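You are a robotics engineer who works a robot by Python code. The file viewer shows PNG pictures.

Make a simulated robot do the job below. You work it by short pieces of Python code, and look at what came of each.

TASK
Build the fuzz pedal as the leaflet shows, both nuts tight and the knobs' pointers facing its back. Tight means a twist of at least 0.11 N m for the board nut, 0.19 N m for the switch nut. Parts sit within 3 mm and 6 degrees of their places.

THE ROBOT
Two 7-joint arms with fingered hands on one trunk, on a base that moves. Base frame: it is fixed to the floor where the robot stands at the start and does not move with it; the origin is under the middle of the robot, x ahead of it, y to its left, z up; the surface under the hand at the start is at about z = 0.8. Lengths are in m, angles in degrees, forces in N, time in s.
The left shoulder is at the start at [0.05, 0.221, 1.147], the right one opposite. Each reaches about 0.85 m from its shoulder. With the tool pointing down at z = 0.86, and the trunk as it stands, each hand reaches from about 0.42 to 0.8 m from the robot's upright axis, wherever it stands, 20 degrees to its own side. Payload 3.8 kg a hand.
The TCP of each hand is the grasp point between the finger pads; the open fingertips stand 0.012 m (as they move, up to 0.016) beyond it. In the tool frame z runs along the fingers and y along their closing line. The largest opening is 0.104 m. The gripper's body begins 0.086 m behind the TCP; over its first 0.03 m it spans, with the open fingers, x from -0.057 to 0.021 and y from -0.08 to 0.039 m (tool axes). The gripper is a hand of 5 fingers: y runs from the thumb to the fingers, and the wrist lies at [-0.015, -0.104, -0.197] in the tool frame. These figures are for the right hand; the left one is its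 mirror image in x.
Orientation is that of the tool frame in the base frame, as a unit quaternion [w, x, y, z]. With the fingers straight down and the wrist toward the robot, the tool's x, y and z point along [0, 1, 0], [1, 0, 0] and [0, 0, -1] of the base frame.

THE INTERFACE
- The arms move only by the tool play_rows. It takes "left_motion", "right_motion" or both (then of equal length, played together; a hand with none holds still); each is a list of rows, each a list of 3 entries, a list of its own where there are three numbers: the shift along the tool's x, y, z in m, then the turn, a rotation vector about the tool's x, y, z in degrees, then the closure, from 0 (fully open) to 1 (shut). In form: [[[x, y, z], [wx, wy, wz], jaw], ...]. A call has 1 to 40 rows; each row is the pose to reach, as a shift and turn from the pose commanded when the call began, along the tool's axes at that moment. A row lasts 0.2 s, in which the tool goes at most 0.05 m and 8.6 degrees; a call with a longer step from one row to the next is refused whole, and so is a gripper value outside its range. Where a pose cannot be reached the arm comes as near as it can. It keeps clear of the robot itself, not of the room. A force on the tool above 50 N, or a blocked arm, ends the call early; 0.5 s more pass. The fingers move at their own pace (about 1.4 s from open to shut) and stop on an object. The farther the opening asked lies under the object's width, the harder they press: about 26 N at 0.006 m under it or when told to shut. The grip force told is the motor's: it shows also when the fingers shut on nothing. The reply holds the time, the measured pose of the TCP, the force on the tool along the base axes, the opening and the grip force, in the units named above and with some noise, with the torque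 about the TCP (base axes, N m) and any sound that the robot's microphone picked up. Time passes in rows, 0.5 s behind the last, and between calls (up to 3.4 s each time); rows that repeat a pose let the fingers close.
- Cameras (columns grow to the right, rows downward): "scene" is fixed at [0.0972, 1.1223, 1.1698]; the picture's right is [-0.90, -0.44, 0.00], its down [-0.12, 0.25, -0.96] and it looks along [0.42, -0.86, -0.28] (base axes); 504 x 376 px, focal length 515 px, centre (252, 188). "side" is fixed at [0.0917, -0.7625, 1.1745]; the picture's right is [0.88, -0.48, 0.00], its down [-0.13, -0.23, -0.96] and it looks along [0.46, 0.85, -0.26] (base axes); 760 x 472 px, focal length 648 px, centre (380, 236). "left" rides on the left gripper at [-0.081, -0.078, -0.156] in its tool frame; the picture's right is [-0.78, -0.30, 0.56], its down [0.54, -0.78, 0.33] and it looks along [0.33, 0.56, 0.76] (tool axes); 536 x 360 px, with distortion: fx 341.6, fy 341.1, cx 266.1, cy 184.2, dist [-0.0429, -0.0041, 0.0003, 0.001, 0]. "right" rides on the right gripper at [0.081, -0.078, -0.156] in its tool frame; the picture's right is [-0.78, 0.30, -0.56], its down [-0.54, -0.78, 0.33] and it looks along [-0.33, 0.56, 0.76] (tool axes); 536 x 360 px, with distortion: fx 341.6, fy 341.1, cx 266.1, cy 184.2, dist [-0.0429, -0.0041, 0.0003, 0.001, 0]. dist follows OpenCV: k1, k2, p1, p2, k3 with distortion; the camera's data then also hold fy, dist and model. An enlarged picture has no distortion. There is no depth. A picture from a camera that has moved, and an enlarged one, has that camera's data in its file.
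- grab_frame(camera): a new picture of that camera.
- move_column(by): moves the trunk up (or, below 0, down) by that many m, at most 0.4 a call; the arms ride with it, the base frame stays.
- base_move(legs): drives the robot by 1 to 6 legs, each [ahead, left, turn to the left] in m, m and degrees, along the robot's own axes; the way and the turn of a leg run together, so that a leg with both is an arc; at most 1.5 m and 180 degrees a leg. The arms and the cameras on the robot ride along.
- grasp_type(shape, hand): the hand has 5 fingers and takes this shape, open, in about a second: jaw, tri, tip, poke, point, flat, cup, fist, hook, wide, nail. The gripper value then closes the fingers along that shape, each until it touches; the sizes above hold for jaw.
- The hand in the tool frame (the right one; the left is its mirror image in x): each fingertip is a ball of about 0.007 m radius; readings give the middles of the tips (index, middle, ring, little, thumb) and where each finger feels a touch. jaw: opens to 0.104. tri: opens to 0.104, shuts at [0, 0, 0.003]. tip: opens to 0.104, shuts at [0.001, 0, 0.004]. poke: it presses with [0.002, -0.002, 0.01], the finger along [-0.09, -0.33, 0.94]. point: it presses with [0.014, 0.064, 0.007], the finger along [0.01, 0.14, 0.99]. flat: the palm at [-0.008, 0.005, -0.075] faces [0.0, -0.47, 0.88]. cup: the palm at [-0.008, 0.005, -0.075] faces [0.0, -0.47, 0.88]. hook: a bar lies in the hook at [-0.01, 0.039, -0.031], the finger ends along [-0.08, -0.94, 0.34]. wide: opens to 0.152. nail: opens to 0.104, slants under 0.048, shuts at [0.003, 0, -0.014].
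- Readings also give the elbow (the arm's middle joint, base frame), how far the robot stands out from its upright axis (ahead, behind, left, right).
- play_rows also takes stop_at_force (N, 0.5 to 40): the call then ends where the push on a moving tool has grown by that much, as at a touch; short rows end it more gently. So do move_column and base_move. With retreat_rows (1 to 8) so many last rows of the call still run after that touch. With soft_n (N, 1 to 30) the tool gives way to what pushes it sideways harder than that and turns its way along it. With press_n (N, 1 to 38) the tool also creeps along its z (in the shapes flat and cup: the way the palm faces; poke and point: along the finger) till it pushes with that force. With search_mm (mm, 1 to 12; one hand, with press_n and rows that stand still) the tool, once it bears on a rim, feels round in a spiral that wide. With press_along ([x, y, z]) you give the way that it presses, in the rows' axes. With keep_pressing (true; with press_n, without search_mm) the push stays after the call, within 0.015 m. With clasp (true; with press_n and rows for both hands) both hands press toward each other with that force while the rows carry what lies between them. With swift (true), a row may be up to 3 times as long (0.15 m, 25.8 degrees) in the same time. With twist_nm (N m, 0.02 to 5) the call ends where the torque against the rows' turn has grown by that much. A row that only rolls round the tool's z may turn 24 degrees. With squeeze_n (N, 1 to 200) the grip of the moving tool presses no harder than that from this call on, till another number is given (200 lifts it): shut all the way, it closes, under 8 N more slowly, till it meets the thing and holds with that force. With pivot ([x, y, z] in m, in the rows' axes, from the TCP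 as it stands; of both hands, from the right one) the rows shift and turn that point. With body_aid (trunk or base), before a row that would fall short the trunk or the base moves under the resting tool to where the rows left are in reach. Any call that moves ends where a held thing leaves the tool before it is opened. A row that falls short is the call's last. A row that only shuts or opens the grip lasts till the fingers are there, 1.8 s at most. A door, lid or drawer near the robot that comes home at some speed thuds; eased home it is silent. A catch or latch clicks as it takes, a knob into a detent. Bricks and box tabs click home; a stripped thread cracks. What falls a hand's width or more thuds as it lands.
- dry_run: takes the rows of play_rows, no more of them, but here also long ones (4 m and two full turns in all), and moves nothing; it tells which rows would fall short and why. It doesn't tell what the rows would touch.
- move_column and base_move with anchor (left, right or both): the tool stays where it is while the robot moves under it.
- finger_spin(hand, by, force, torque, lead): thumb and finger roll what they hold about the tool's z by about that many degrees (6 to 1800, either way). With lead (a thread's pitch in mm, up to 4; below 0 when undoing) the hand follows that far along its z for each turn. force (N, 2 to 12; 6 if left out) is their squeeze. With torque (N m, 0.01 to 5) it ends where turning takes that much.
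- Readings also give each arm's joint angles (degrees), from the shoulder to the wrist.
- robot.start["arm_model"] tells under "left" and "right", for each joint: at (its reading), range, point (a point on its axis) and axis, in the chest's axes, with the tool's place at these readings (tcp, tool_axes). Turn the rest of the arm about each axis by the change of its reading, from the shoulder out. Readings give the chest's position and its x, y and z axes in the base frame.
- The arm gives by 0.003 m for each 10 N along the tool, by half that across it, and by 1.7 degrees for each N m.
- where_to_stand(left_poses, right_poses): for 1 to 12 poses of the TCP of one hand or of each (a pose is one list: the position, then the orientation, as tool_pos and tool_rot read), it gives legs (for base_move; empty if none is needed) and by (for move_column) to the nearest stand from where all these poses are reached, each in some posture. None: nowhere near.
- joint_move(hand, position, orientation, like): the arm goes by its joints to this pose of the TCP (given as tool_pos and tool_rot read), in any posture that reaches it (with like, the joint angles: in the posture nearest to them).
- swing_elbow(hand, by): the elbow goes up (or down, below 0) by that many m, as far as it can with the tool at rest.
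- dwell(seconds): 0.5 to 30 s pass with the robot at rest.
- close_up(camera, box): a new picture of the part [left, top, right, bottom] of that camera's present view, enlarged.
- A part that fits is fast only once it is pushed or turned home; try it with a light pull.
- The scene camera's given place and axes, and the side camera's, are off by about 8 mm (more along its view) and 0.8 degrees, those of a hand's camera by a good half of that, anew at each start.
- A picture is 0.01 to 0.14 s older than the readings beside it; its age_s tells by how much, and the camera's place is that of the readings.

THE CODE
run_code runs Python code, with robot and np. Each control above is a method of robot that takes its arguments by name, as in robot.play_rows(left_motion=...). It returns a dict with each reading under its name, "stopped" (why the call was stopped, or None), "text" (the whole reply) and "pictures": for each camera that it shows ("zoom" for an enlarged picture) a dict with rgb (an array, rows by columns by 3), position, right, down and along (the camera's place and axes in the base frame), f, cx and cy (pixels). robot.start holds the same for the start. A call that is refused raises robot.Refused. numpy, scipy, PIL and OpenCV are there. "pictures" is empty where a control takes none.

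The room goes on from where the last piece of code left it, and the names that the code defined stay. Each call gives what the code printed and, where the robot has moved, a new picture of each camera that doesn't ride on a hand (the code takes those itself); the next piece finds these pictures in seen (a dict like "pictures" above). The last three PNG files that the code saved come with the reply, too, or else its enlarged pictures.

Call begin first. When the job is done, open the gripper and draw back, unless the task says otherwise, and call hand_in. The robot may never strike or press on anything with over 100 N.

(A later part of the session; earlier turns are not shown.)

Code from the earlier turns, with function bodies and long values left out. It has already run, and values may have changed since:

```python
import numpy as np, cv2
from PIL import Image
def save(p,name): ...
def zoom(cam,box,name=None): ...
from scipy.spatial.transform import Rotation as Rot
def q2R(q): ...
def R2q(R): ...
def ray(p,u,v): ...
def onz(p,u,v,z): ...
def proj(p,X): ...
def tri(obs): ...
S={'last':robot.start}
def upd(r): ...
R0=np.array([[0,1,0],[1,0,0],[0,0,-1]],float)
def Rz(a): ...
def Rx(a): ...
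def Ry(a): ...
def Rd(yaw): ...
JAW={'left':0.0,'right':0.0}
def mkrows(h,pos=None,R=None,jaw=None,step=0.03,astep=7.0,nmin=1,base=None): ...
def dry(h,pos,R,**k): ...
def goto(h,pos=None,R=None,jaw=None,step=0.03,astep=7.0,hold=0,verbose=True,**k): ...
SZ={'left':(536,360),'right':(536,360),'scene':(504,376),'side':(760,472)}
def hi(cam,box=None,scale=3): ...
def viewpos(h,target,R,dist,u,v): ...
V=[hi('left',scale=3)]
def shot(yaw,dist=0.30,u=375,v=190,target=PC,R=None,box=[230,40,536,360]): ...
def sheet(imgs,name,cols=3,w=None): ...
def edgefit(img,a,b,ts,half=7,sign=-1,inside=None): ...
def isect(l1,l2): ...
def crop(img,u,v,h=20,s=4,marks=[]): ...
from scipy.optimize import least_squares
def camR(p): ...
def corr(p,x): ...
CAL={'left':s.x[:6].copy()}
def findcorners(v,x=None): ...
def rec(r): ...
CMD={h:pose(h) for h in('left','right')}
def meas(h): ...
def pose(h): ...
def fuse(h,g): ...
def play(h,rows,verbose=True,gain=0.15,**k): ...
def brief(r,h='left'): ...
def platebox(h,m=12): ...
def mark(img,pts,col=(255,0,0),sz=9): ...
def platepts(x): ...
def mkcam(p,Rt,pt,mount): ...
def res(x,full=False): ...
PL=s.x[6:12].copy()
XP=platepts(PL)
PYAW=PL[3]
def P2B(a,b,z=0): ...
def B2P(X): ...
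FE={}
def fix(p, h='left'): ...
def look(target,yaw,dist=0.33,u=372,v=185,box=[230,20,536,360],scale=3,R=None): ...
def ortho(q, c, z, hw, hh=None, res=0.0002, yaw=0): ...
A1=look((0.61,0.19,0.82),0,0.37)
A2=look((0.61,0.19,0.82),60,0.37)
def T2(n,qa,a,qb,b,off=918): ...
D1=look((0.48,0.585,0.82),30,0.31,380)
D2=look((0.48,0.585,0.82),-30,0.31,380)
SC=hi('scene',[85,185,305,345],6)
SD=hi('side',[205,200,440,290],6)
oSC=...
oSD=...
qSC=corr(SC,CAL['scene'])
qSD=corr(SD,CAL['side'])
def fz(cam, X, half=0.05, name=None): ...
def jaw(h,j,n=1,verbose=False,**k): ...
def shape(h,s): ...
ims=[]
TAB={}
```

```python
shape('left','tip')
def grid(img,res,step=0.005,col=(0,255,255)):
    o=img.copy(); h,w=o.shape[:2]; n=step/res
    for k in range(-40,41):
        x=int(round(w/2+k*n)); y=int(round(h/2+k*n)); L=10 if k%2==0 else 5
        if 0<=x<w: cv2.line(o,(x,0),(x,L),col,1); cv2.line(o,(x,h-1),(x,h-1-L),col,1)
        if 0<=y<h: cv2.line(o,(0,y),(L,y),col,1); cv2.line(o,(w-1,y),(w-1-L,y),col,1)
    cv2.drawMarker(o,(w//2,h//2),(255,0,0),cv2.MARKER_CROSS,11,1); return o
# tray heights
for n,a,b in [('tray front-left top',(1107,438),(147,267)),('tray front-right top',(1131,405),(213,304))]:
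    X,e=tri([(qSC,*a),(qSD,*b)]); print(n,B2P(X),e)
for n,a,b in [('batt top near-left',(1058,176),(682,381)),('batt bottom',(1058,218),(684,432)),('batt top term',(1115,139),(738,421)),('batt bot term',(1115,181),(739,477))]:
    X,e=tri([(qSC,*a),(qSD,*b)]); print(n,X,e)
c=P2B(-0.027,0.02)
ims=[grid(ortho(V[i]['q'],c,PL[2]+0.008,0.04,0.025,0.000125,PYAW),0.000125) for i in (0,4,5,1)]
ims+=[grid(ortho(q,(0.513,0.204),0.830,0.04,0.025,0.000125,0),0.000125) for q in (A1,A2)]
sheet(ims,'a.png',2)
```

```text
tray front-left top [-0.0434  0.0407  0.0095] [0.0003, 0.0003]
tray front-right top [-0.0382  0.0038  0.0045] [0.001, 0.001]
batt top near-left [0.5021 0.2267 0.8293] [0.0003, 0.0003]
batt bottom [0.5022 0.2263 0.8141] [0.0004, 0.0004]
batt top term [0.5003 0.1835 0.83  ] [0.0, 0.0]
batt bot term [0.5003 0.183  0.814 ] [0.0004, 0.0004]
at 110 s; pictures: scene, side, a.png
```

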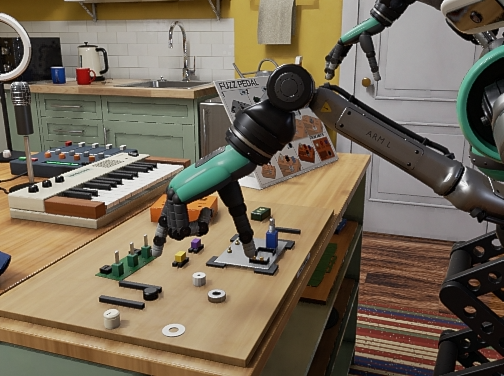

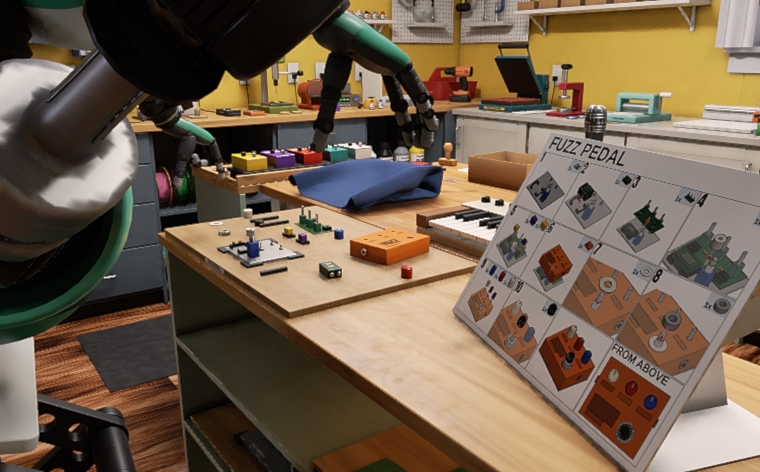

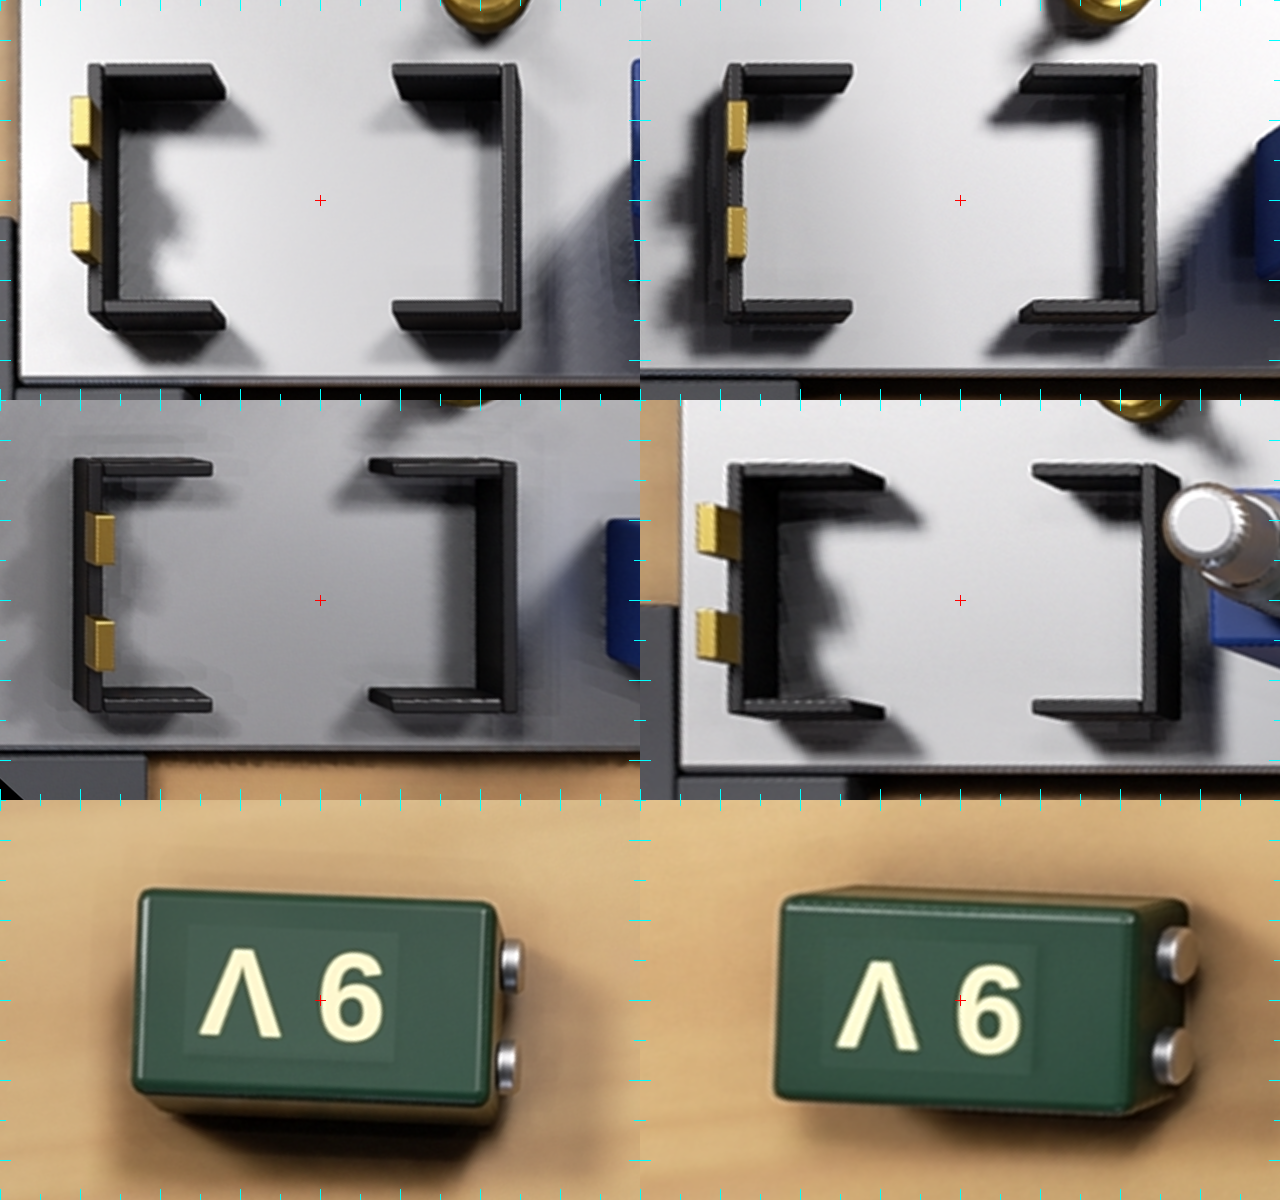

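```python
ZT=0.8138
BAT=np.array([0.5129,0.2046]); 
def J(w): return float(np.clip(1-w/0.104,0,1))
r=goto('left',(0.50,0.30,0.95),Rd(0),jaw=J(0.045))
def drypath(h,wps):
    # waypoints (pos,R) as long rows from the present pose
    p0,Rc=pose(h); rows=[[list(map(float,Rc.T@(np.array(p)-p0))),list(map(float,Rot.from_matrix(Rc.T@R).as_rotvec(degrees=True))),JAW[h]] for p,R in wps]
    return robot.dry_run(**{h+'_motion':rows})['text'].split('\nleft fingertips')[0].split('\nright fingertips')[0]
b=np.r_[BAT,0.90]; t=P2B(-0.0256,0.022,0.08)
print(drypath('left',[(b,Rd(y)) for y in (45,90,135,160,177.8)]+[(np.r_[BAT,0.828],Rd(177.8))]))
print(drypath('left',[(t,Rd(y)) for y in (-45,-90,-135,-160,-173.2)]+[(t-[0,0,0.066],Rd(-173.2))]))
print(drypath('left',[(np.r_[BAT,0.828],Rd(y)) for y in (45,92,0,-45,-88)]))
print(drypath('left',[((0.602,0.51,0.845),Rd(y)) for y in (45,91)]+[(P2B(0.026,0,0.04),Rd(y)) for y in (45,0,-45,-83)]))
```

```text
t=112.5 pos=[0.4992, 0.302, 0.9503] rpy=[0.  0.  0.1] F=[0.1, 0.9, -0.2] T=[0.0, 0.01, 0.02] open=0.0442 grip=0.0 stop=None 
left hand would fall short: row 3, 4, 5, 6 (row 3: joint 2, 6 at its end (1 is at the shoulder); short by 0.001 m and 31.0 degrees; another posture of the arm reaches the last pose; with body_aid the robot looks for a place from which the rows are in reach)
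every row is in reach
every row is in reach
every row is in reach
at 113 s; pictures: scene, side
```

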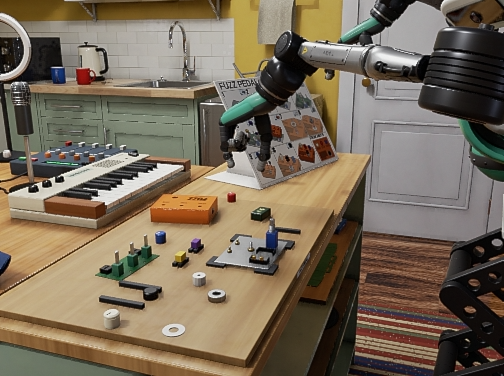

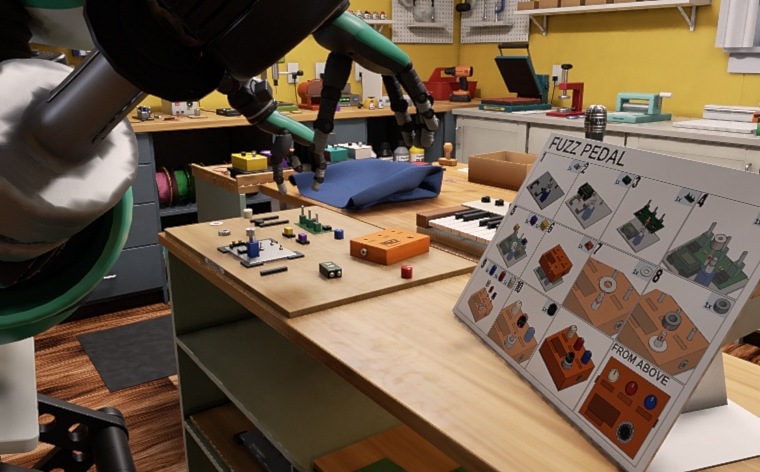

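```python
def tcpbox(h='left',du=70,dv=50,u0=267,v0=250): return [u0-du,v0-dv,u0+du,min(360,v0+dv)]
def hz(box=None,name=None):
    p=zoom('left',box or tcpbox()); q=fix(p)
    if name: save(q,name)
    return q
def trio(X=None,half=0.04,name='a.png',box=None,marks=[]):
    X=pose('left')[0] if X is None else X
    a=hz(box); b=fz('scene',X,half); c=fz('side',X,half)
    ims=[mark(q['rgb'],[proj(q,m) for m in marks],sz=11) for q in(a,b,c)]
    ims[2]=ims[2][48:424,130:630]
    o=np.zeros((376,536+504+500,3),np.uint8); o[:ims[0].shape[0],:536]=ims[0]; o[:,536:1040]=ims[1]; o[:,1040:]=ims[2]
    Image.fromarray(o).save(name); return a,b,c
r=goto('left',np.r_[BAT,0.87],Rd(-2.2),hold=1)
r=goto('left',np.r_[BAT,0.8285],step=0.01,stop_at_force=4,hold=1)
a,b,c=trio(marks=[np.r_[BAT,0.830]])
```

```text
t=114.1 pos=[0.5125, 0.2042, 0.8718] rpy=[ 0.2  0.  -2.1] F=[-0.3, 0.2, 0.1] T=[0.02, -0.02, 0.01] open=0.0442 grip=0.0 stop=None 
t=116.2 pos=[0.5135, 0.2044, 0.8292] rpy=[ 0.   0.  -2.1] F=[-1.2, 0.4, 0.0] T=[0.0, 0.01, -0.03] open=0.0442 grip=0.0 stop=None
at 116 s; pictures: scene, side, a.png
```

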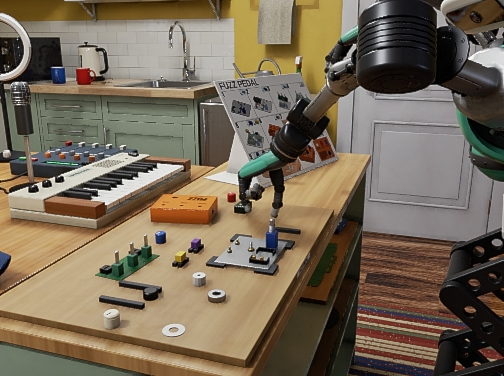

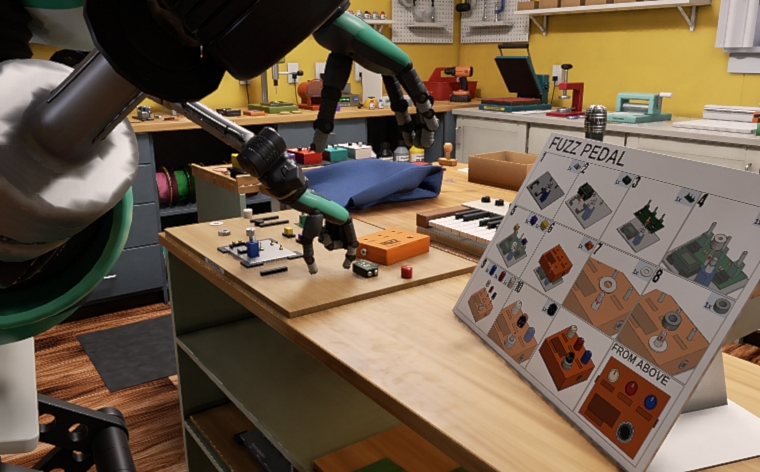

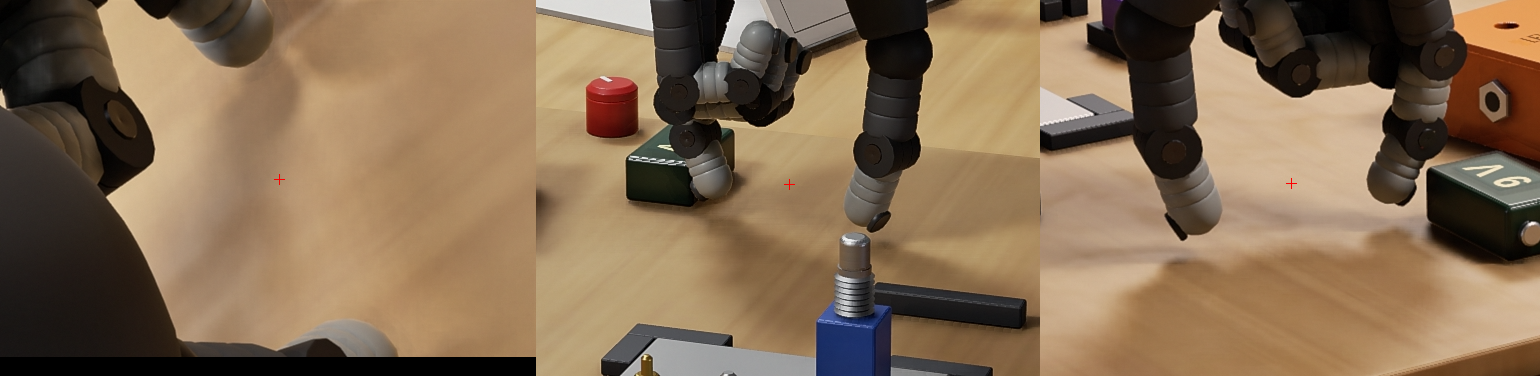

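```python
print(S['last']['text'])
r=goto('left',np.r_[BAT,0.90],step=0.015)
r=goto('left',(0.47,0.30,1.02),Rd(0))
SC2=hi('scene',[85,185,305,345],6)
d=cv2.absdiff(SC2['rgb'],SC['rgb']).max(2)
sheet([cv2.resize(SC2['rgb'],None,fx=.5,fy=.5,interpolation=cv2.INTER_AREA),cv2.resize(np.dstack([np.clip(d.astype(int)*3,0,255).astype(np.uint8)]*3),None,fx=.5,fy=.5,interpolation=cv2.INTER_AREA)],'a.png',2)
```

```text
t: 116.2
left_tool_pos: [0.5135, 0.2044, 0.8292]
left_tool_rot: [0.0, 0.72, 0.694, 0.0]
left_ft_force: [-1.2, 0.4, 0.0]
left_ft_torque: [0.0, 0.01, -0.03]
left_opening: 0.0442
left_gripper_force: 0.0
left_shape: tip
left_fingertips: [[0.0, 0.029, 0.0038], [0.009, -0.0034, -0.0472], [0.0246, -0.0071, -0.0557], [0.0357, -0.0081, -0.0623], [-0.0006, -0.0298, 0.0031]]
left_joint angles: [-41.0, 123.2, 41.2, 122.5, 57.9, -49.2, 75.9]
left_elbow: [0.2333, 0.4585, 1.1512]
right_tool_pos: [0.4204, -0.1188, 1.0821]
right_tool_rot: [0.0, 0.709, 0.705, 0.0]
right_ft_force: [0.2, 0.4, 0.6]
right_ft_torque: [-0.01, 0.04, 0.01]
right_opening: 0.104
right_gripper_force: 0.0
right_shape: jaw
right_fingertips: [[0.0057, 0.0579, 0.0032], [-0.0116, 0.0586, 0.0044], [-0.0278, 0.059, 0.0001], [-0.0432, 0.0572, -0.0182], [-0.0006, -0.0591, 0.002]]
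right_joint angles: [153.2, 52.1, -101.8, 124.7, 96.2, -84.6, 71.7]
right_elbow: [0.2098, -0.4359, 1.2175]
left joints allow a turn about the tool's z of: [30.0, -100.0]
trunk travel left (down, up): [-0.153, 0.303]
robot x, y, heading: [-0.0017, 0.0003, -0.0]
stands out: [0.565, 0.322, 0.533, 0.499]
chest position: [0.0221, 0.0007, 1.0799]
chest axes: [[0.9752, 0.0, -0.2215], [0.0, 1.0, 0.0], [0.2215, 0.0, 0.9752]]
t=117.6 pos=[0.5128, 0.2042, 0.8988] rpy=[ 0.2  0.  -2.1] F=[-0.6, 0.9, 0.3] T=[-0.03, 0.01, 0.02] open=0.0442 grip=0.0 stop=None 
t=119.4 pos=[0.4698, 0.2984, 1.0195] rpy=[-0.2 -0.  -0.3] F=[0.1, -0.1, 0.2] T=[0.02, 0.03, -0.01] open=0.0442 grip=0.1 stop=None
at 119 s; pictures: scene, side, a.png
```

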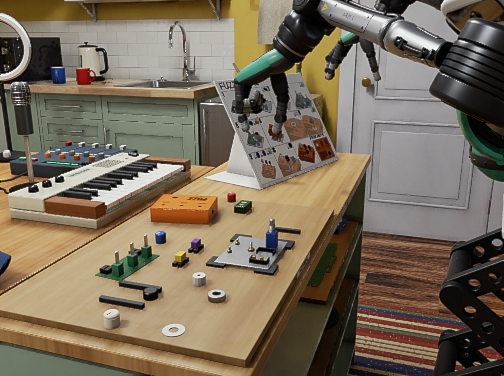

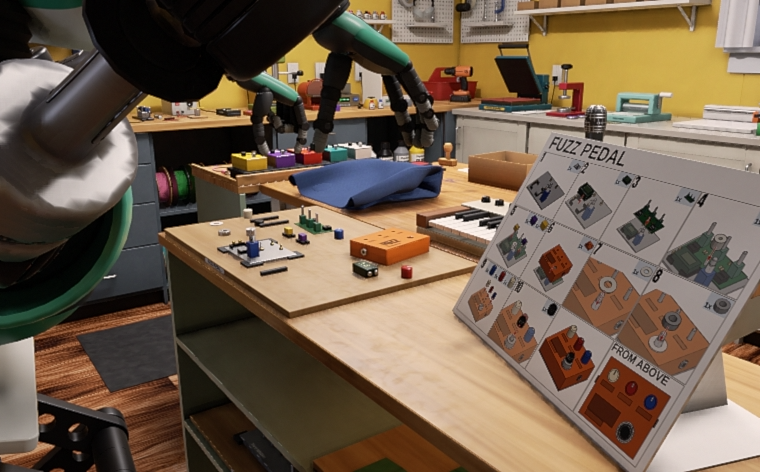

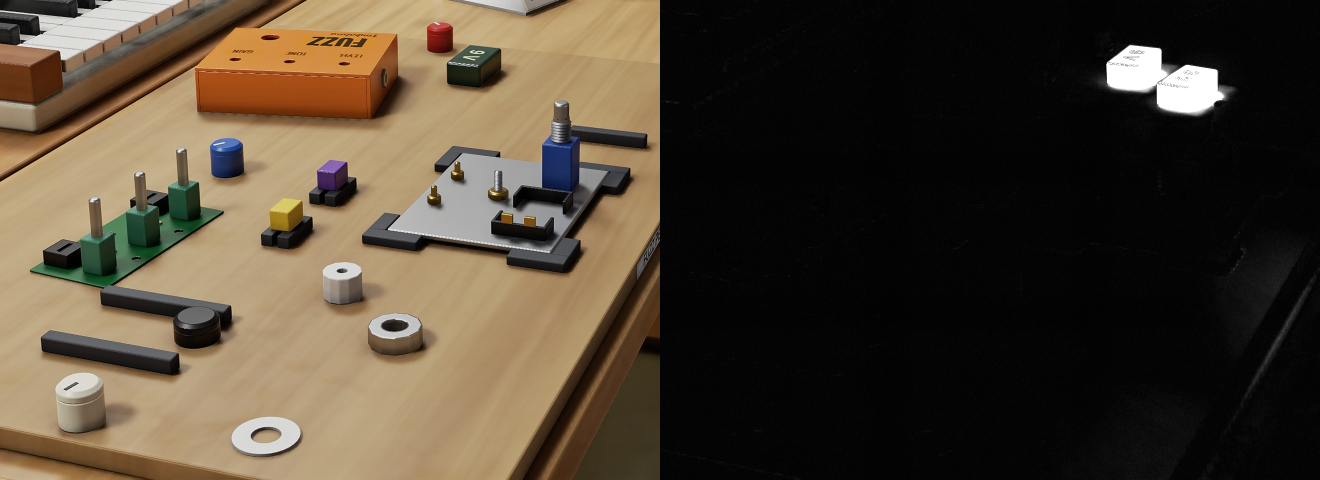

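```python
A3=look((0.565,0.18,0.83),0,0.27,350,200,box=[270,130,450,280],scale=3)
im=ortho(A3,(0.565,0.18),0.830,0.045,0.035,0.000125,0); Image.fromarray(grid(im,0.000125)).save('a.png')
```

```text
t=120.9 pos=[0.5242, 0.218, 0.9125] rpy=[-0.2  0.2 -0.3] F=[-0.7, 0.0, [0.21, 0.4601, 1.1736] None
at 121 s; pictures: scene, side, a.png
```

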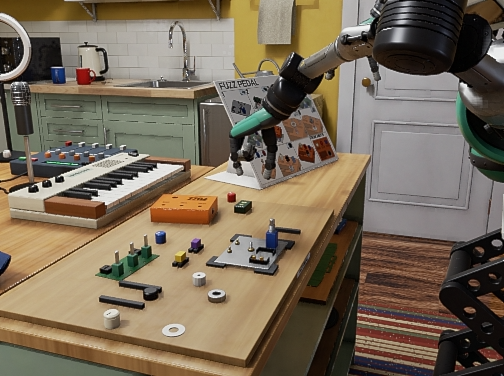

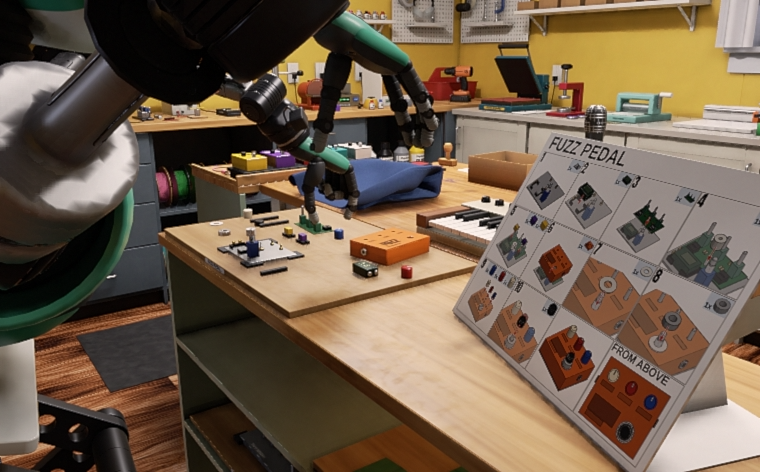

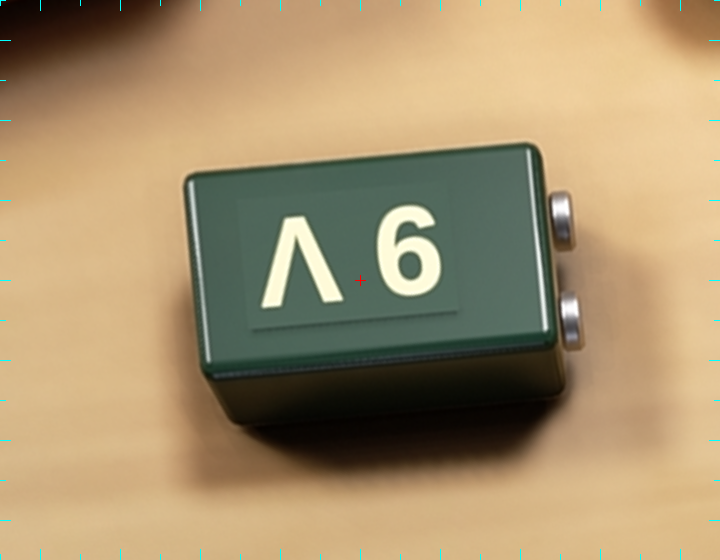

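```python
BAT=np.array([0.5675,0.1788])
r=goto('left',np.r_[BAT,0.87],Rd(5.2),jaw=J(0.040),step=0.02,hold=2)
q=hz(); i1=mark(q['rgb'],[proj(q,np.r_[BAT,0.830])]); Image.fromarray(i1).save('b.png')
r=goto('left',np.r_[BAT,0.8285],step=0.01,stop_at_force=4,hold=1)
a,b,c=trio(marks=[np.r_[BAT,0.830]])
```

```text
t=122.6 pos=[0.5681, 0.1771, 0.8705] rpy=[0.  0.  5.3] F=[0.0, 0.3, -0.1] T=[0.01, 0.0, 0.01] open=0.0408 grip=0.0 stop=None || left_mean force: [0.21, 0.07, -0.19]
t=124.9 pos=[0.5675, 0.1783, 0.8273] rpy=[0.  0.  5.3] F=[-0.5, -0.2, -0.4] T=[0.02, -0.02, 0.01] open=0.0408 grip=0.1 stop=None
at 125 s; pictures: scene, side, b.png, a.png
```

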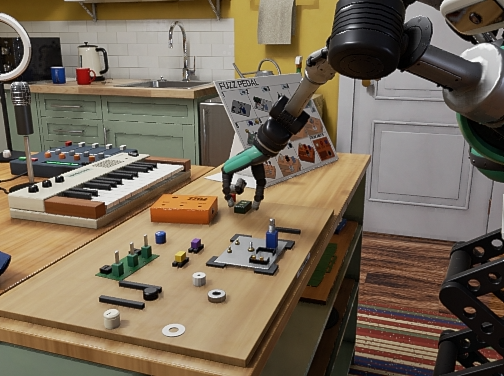

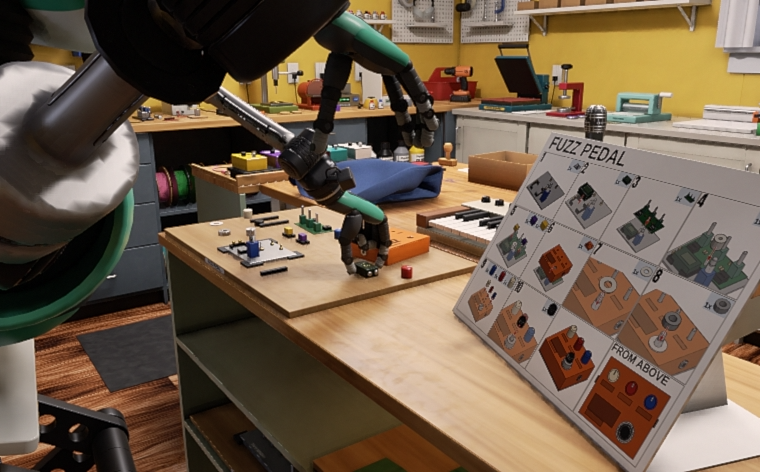

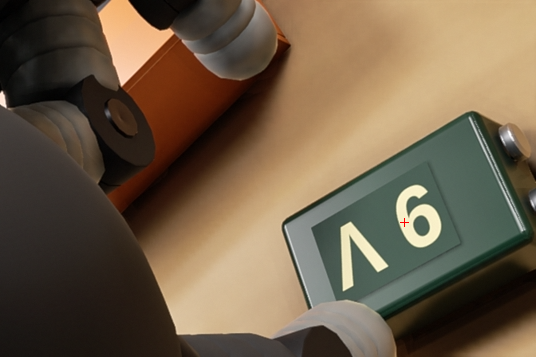

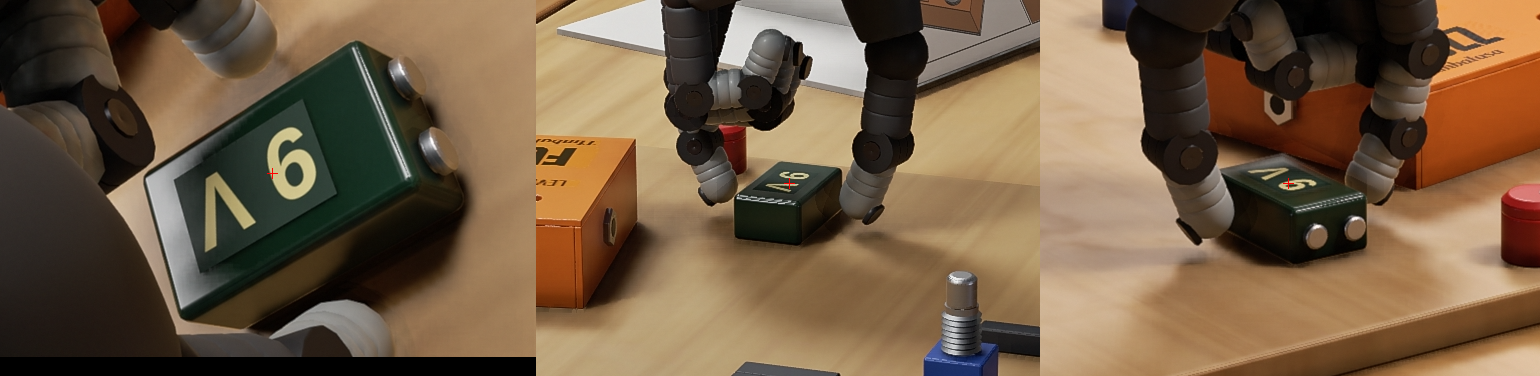

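```python
r=jaw('left',1.0,2,verbose=True,squeeze_n=10)
r=goto('left',np.r_[BAT,0.86],step=0.008,hold=1)
print(r['left_fingertips'])
a,b,c=trio(marks=[pose('left')[0]+[0,0,0.0015]])
```

```text
t=126.8 pos=[0.5674, 0.1782, 0.8273] rpy=[0.  0.  5.3] F=[0.6, 0.6, 0.1] T=[0.0, 0.02, 0.0] open=0.0221 grip=10.4 stop=None || left_mean force: [-0.08, 0.08, 0.12] | left_touch: [[0.0004, 0.0123, 0.0033], -, -, -, [0.0, -0.0137, 0.0027]]
t=128.2 pos=[0.5674, 0.1789, 0.8597] rpy=[0.  0.  5.3] F=[-0.2, -0.1, -1.1] T=[0.0, -0.02, -0.02] open=0.0221 grip=10.1 stop=None || left_touch: [[0.0, 0.0137, 0.0041], -, -, -, [0.0005, -0.0127, 0.0032]]
[[-0.0004, 0.0175, 0.0036], [0.0076, -0.0032, -0.0576], [0.0249, -0.0056, -0.0649], [0.0368, -0.0043, -0.0705], [0.0007, -0.0179, 0.0032]]
at 128 s; pictures: scene, side, a.png
```

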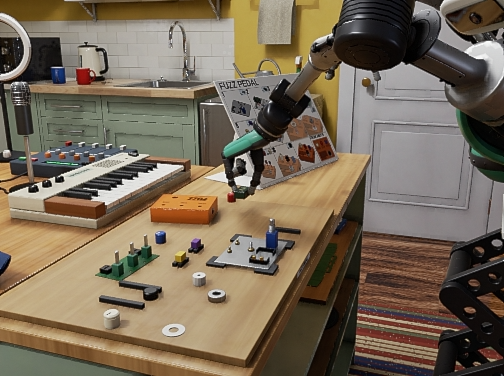

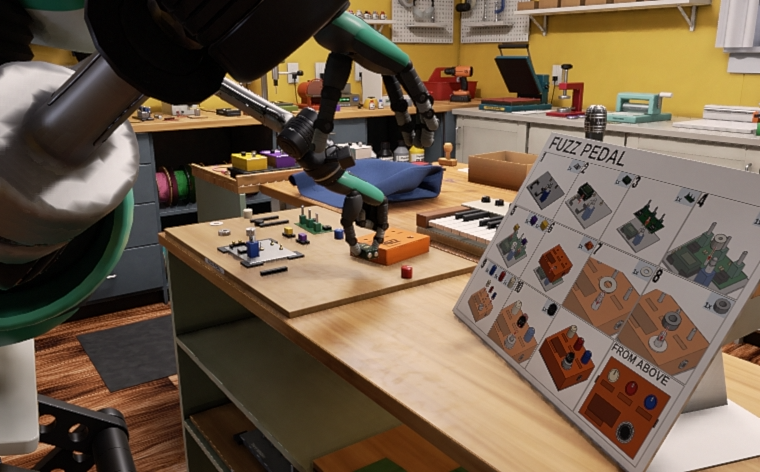

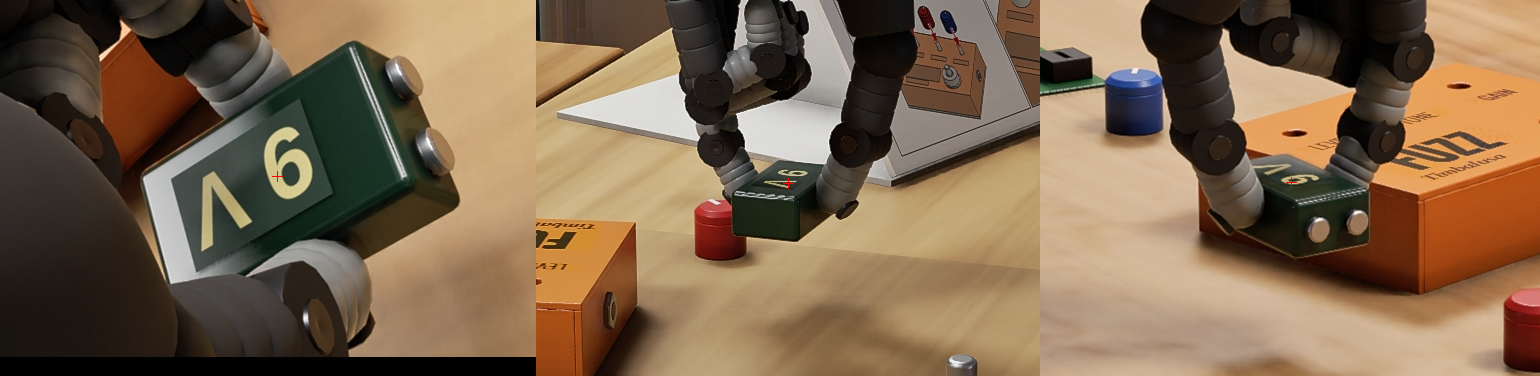

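```python
P1=np.array([0.515,0.215])
r=goto('left',np.r_[P1,0.87],Rd(20),step=0.015)
r=goto('left',np.r_[P1,0.86],Rd(96),astep=6,hold=1)
r=goto('left',np.r_[P1,0.835],step=0.008)
r=goto('left',np.r_[P1,0.825],step=0.001,stop_at_force=2.5)
a,b,c=trio(marks=[pose('left')[0]+[0,0,0.0015]])
```

```text
t=129.9 pos=[0.5148, 0.2143, 0.8692] rpy=[ 0.   0.  19.6] F=[0.7, -0.6, -0.5] T=[0.03, 0.01, -0.01] open=0.0221 grip=10.9 stop=None || left_touch: [[0.0, 0.0128, 0.0039], -, -, -, [-0.0003, -0.0129, 0.0026]]
t=133.8 pos=[0.5155, 0.2164, 0.8607] rpy=[ 0.1 -0.  95.7] F=[0.2, -0.3, -0.5] T=[-0.03, -0.01, 0.01] open=0.0221 grip=9.9 stop=None || left_touch: [[0.0003, 0.0132, 0.0041], -, -, -, [0.0005, -0.013, 0.0033]]
t=135.7 pos=[0.5142, 0.2154, 0.8354] rpy=[ 0.1 -0.  95.7] F=[0.1, 0.5, 0.2] T=[0.0, 0.01, 0.02] open=0.0221 grip=10.1 stop=None || left_touch: [[0.0005, 0.0135, 0.0032], -, -, -, [-0.0004, -0.0128, 0.0029]]
t=138.3 pos=[0.5133, 0.215, 0.8259] rpy=[ 0.1 -0.  95.7] F=[0.6, -0.5, 1.7] T=[0.03, 0.0, -0.04] open=0.0221 grip=10.0 stop=stopped in row 11 (left hand): the force on the tool changed by as much as was asked; the commanded pose now lies on the row's line, as far along as the tool got || left_touch: [[0.0001, 0.0129, 0.0038], -, -, -, [-0.0003, -0.0137, 0.0033]]| stopped in row 11 (left hand): the force on the tool changed by as much as was asked; the commanded pose now lies on the row's line, as far along as the tool got
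at 138 s; pictures: scene, side, a.png
```

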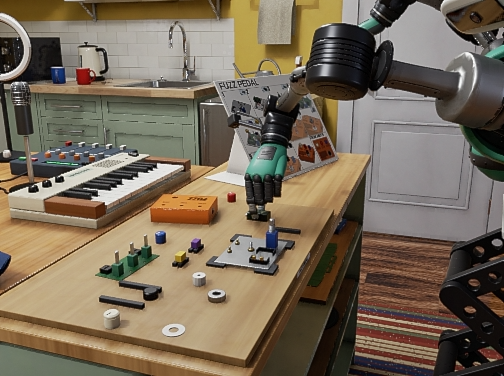

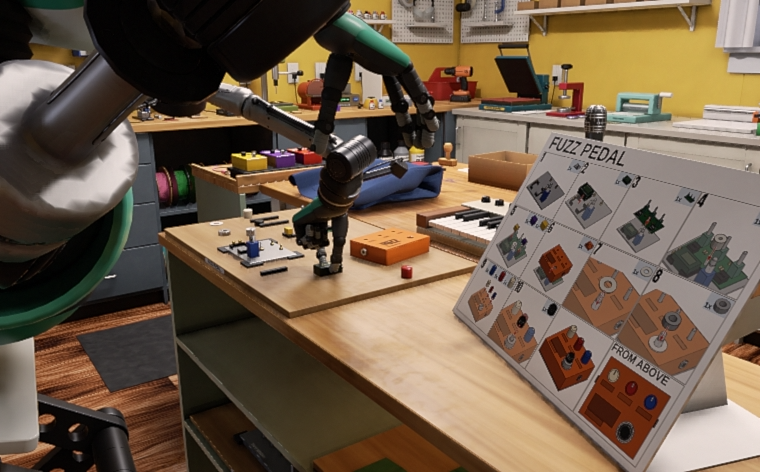

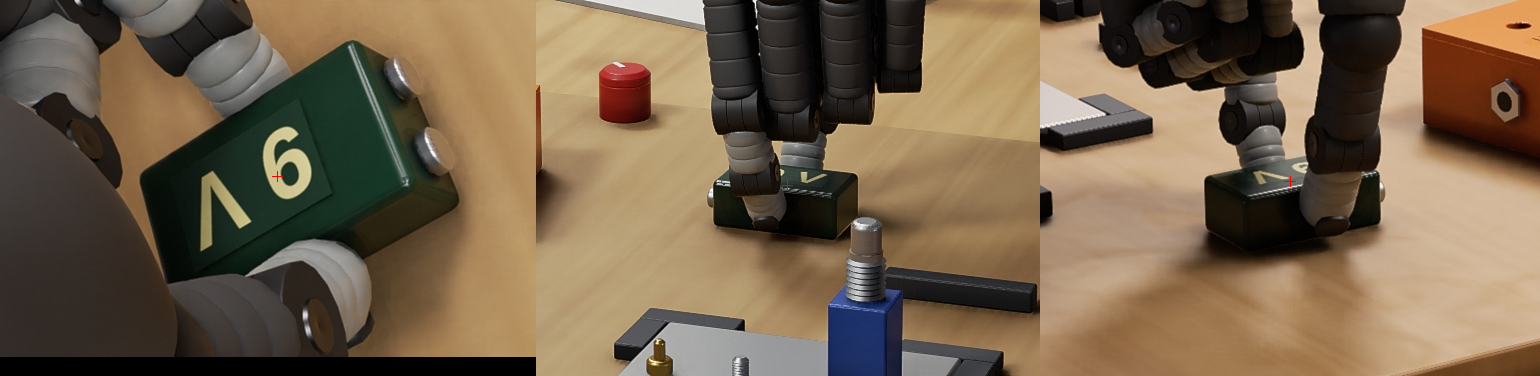

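```python
import re
def brief(r,h='left'):
    R=q2R(r[h+'_tool_rot']); e=Rot.from_matrix(R@R0.T).as_euler('xyz',degrees=True)
    s=f"t={r['t']} pos={r[h+'_tool_pos']} rpy={np.round(e,1)} F={r[h+'_ft_force']} T={r[h+'_ft_torque']} open={r[h+'_opening']} grip={r[h+'_gripper_force']}"
    o='right' if h=='left' else 'left'
    known=('t:','left_tool','right_tool','left_ft','right_ft','left_opening','right_opening','left_gripper','right_gripper','left_shape','right_shape','left_fingertips','right_fingertips','left_joint','right_joint','left_elbow','right_elbow','trunk travel','robot x','stands out','chest ','left joints allow','right joints allow',o+'_mean')
    ex=[l for l in r['text'].split('\n') if l.strip() and not l.startswith(known)]
    if r['stopped'] and not any(r['stopped'] in l for l in ex): ex.append(r['stopped'])
    t=' | '.join(ex).replace("the force on the tool changed by as much as was asked; the commanded pose now lies on the row's line, as far along as the tool got","FORCE").replace(h+'_','')
    return s+(' || '+t if ex else '')
def play(h,rows,verbose=True,gain=0.15,**k):
    p,R=CMD[h]
    r=upd(robot.play_rows(**{h+'_motion':rows},**k)); JAW[h]=rows[-1][2]
    CMD[h]=(p+R@np.array(rows[-1][0]),R@Rot.from_rotvec(rows[-1][1],degrees=True).as_matrix())
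    if 'soft_n' in k or 'search_mm' in k or 'pivot' in k: fuse(h,1)
    elif 'press_n' in k:
        ax=R@np.array(k.get('press_along',[0,0,1]),float); ax/=np.linalg.norm(ax); pc,Rc=CMD[h]; CMD[h]=(pc+ax*((meas(h)[0]-pc)@ax),Rc); fuse(h,0.3)
    elif r['stopped']:
        d=CMD[h][0]-p
        if "row's line" in r['stopped'] and np.linalg.norm(d)>1e-4 and np.linalg.norm(rows[-1][1])<1:
            d/=np.linalg.norm(d); CMD[h]=(p+d*((meas(h)[0]-p)@d),CMD[h][1]); fuse(h,gain)
        else: fuse(h,1)
    elif gain: fuse(h,gain)
    if verbose: print(brief(r,h))
    return r
r=jaw('left',J(0.042),2,verbose=True)
r=goto('left',np.r_[P1,0.90],step=0.012)
r=goto('left',np.r_[P1,0.90],Rd(6))
r=goto('left',np.r_[P1,0.875],Rd(-84),hold=2); print(r['left_elbow'],r['left_joint angles'])
q=hz([230,180,410,320]); Image.fromarray(grid(ortho(q,P1,0.830,0.04,0.025,0.000125,-84),0.000125)).save('a.png')
```

```text
t=139.9 pos=[0.5134, 0.2152, 0.8255] rpy=[ 0.1 -0.  95.7] F=[0.3, 0.7, -0.2] T=[0.0, -0.03, 0.0] open=0.042 grip=0.1 || mean force: [-0.15, -0.21, 0.33]
t=141.7 pos=[0.5161, 0.2148, 0.9012] rpy=[ 0.1 -0.  95.7] F=[-0.5, -0.5, 0.8] T=[0.01, 0.02, 0.01] open=0.042 grip=0.2
t=144.7 pos=[0.517, 0.2152, 0.9015] rpy=[ 0.1 -0.1  6.1] F=[-0.3, 0.5, -0.6] T=[-0.01, -0.01, 0.0] open=0.042 grip=0.1
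t=148.6 pos=[0.5159, 0.2145, 0.8771] rpy=[ -0.1  -0.3 -83.5] F=[-0.4, -0.2, -0.4] T=[0.01, 0.02, -0.02] open=0.0422 grip=0.0 || mean force: [-0.03, -0.13, -0.03]
[0.2424, 0.4595, 1.121] [-54.9, 120.9, 60.7, 93.0, 135.1, -60.3, -65.6]
at 149 s; pictures: scene, side, a.png
```

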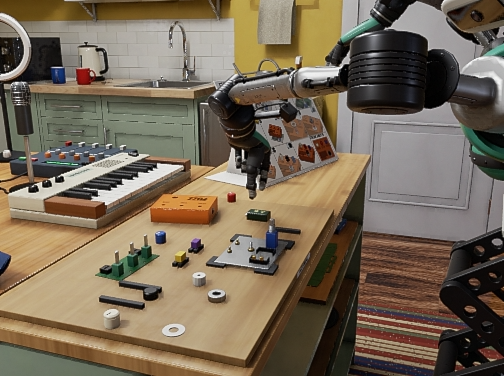

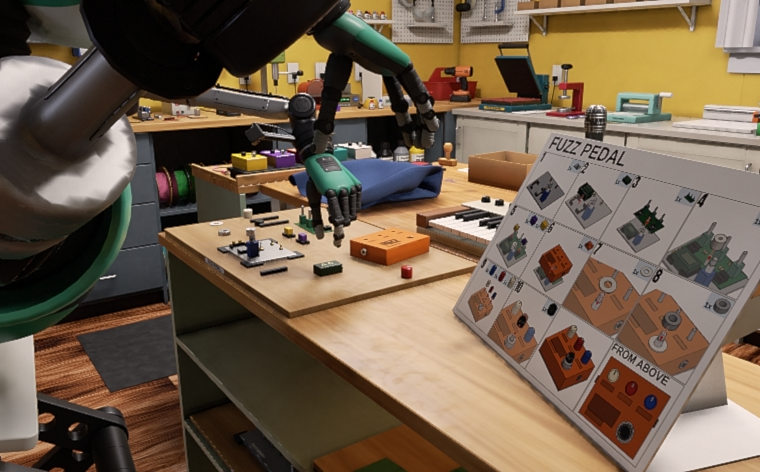

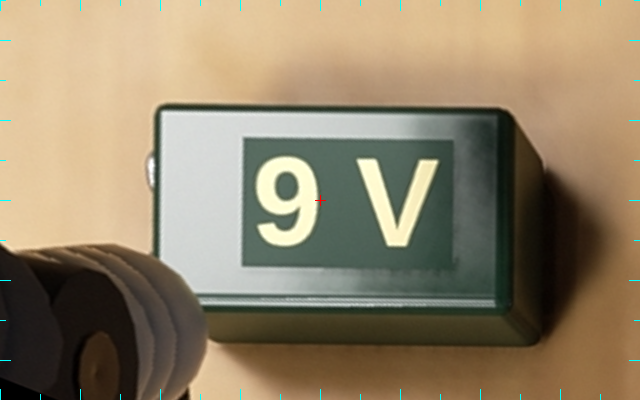

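```python
G=np.r_[P1,0]+Rz(-84)@np.array([-0.001,0.0,0])
r=goto('left',G+[0,0,0.85],Rd(-84.8),step=0.01,verbose=False)
r=goto('left',G+[0,0,0.828],step=0.008,stop_at_force=4,hold=1)
q=hz(); Image.fromarray(mark(q['rgb'],[proj(q,G+[0,0,0.830])])).save('b.png')
```

```text
t=151.1 pos=[0.5153, 0.2161, 0.8282] rpy=[  0.    0.  -84.6] F=[0.1, 0.3, 0.2] T=[-0.01, 0.01, 0.01] open=0.0422 grip=0.0
at 151 s; pictures: scene, side, b.png
```

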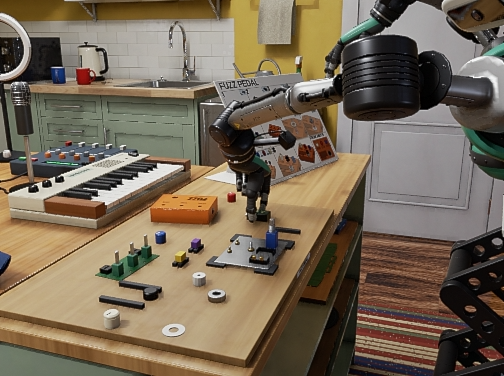

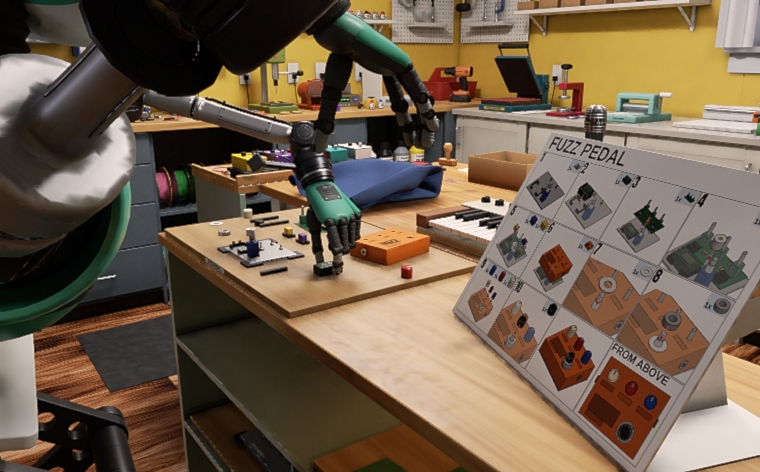

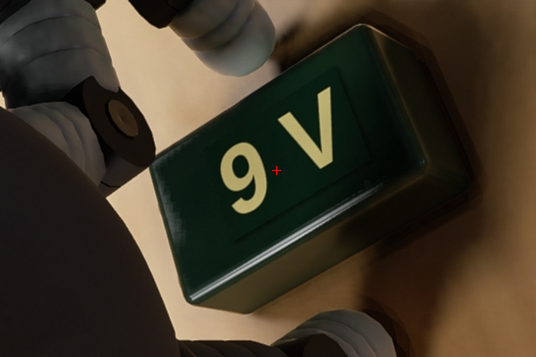

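```python
r=jaw('left',1.0,2,verbose=True,squeeze_n=12)
r=goto('left',G+[0,0,0.905],step=0.012,verbose=False)
TR=P2B(-0.0256,0.0222,0)
r=goto('left',(0.47,0.39,0.905),Rd(PYAW),step=0.015,astep=6)
r=goto('left',TR+[0,0,0.075],step=0.012,verbose=False)
r=goto('left',TR+[0,0,0.0142+0.017],step=0.008,stop_at_force=4,hold=2)
def boxe(c,R,sx,sy,z0,z1):
    P=[np.array(c)+R@np.array([a*sx/2,b*sy/2,z]) for z in(z0,z1) for a,b in[(1,1),(1,-1),(-1,-1),(-1,1)]]
    return [P[:4]+[P[0]],P[4:]+[P[4]]]+[[P[i],P[i+4]] for i in range(4)]
def circ(c,r,R=np.eye(3),n=36): return [[np.array(c)+R@np.array([r*np.cos(t),r*np.sin(t),0]) for t in np.linspace(0,2*np.pi,n+1)]]
def draw(q,layers,s=1):
    o=q['rgb'].copy()
    if s!=1: o=cv2.warpAffine(o,np.array([[s,0,0],[0,s,0]],float),(int(o.shape[1]*s),int(o.shape[0]*s)),flags=cv2.INTER_CUBIC)
    for L,col in layers:
        for pl_ in L: cv2.polylines(o,[np.int32([proj(q,P)*s*16 for P in pl_])],False,col,1,cv2.LINE_AA,4)
    return o
RED,CY,YE=(255,0,0),(0,255,255),(255,255,0)
def views(X,half=0.035,box=None,scale=4):
    box=box or [190,175,400,330]
    return fix(hi('left',box,scale)),fz('scene',X,half),fz('side',X,half)
def show3(qs,layers,name='a.png'):
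    a=draw(qs[0],layers); b=draw(qs[1],layers,2)[126:626,184:824]; c=draw(qs[2],layers,2)[222:722,440:1080]
    Image.fromarray(a).save('h.png'); sheet([b,c],name,2)
tray=boxe(TR,Rz(PYAW),0.0278,0.0496,0,0.008)
p,R=pose('left'); bat=boxe(p+Rz(PYAW)@[0,-0.0016,0],Rz(PYAW),0.026,0.0445,-0.0142,0.002)
qs=views(TR+[0,0,0.015]); show3(qs,[(tray,CY),(bat,RED),([list(XP)+[XP[0]]],CY)])
```

```text
t=152.9 pos=[0.5151, 0.2162, 0.8282] rpy=[  0.    0.  -84.6] F=[0.8, -0.2, 0.7] T=[-0.03, 0.0, 0.0] open=0.0194 grip=11.6 || mean force: [0.0, 0.01, 0.0] | touch: [[-0.0003, 0.0121, 0.0046], -, -, -, [0.0004, -0.0137, 0.0036]]
t=159.0 pos=[0.4685, 0.3894, 0.9056] rpy=[-0.1  0.1  7. ] F=[0.4, 1.0, -1.3] T=[-0.04, 0.04, -0.04] open=0.0194 grip=11.4 || touch: [[-0.001, 0.012, 0.0042], -, -, -, [-0.0007, -0.0137, 0.0034]]
t=162.8 pos=[0.4199, 0.4, 0.8511] rpy=[0.1 0.1 6.9] F=[0.2, 0.3, -0.4] T=[-0.01, 0.01, 0.0] open=0.0194 grip=12.3 || mean force: [0.14, 0.13, -0.43] | touch: [[-0.0006, 0.0114, 0.0038], -, -, -, [-0.0004, -0.0139, 0.0028]]
at 163 s; pictures: scene, side, h.png, a.png
```

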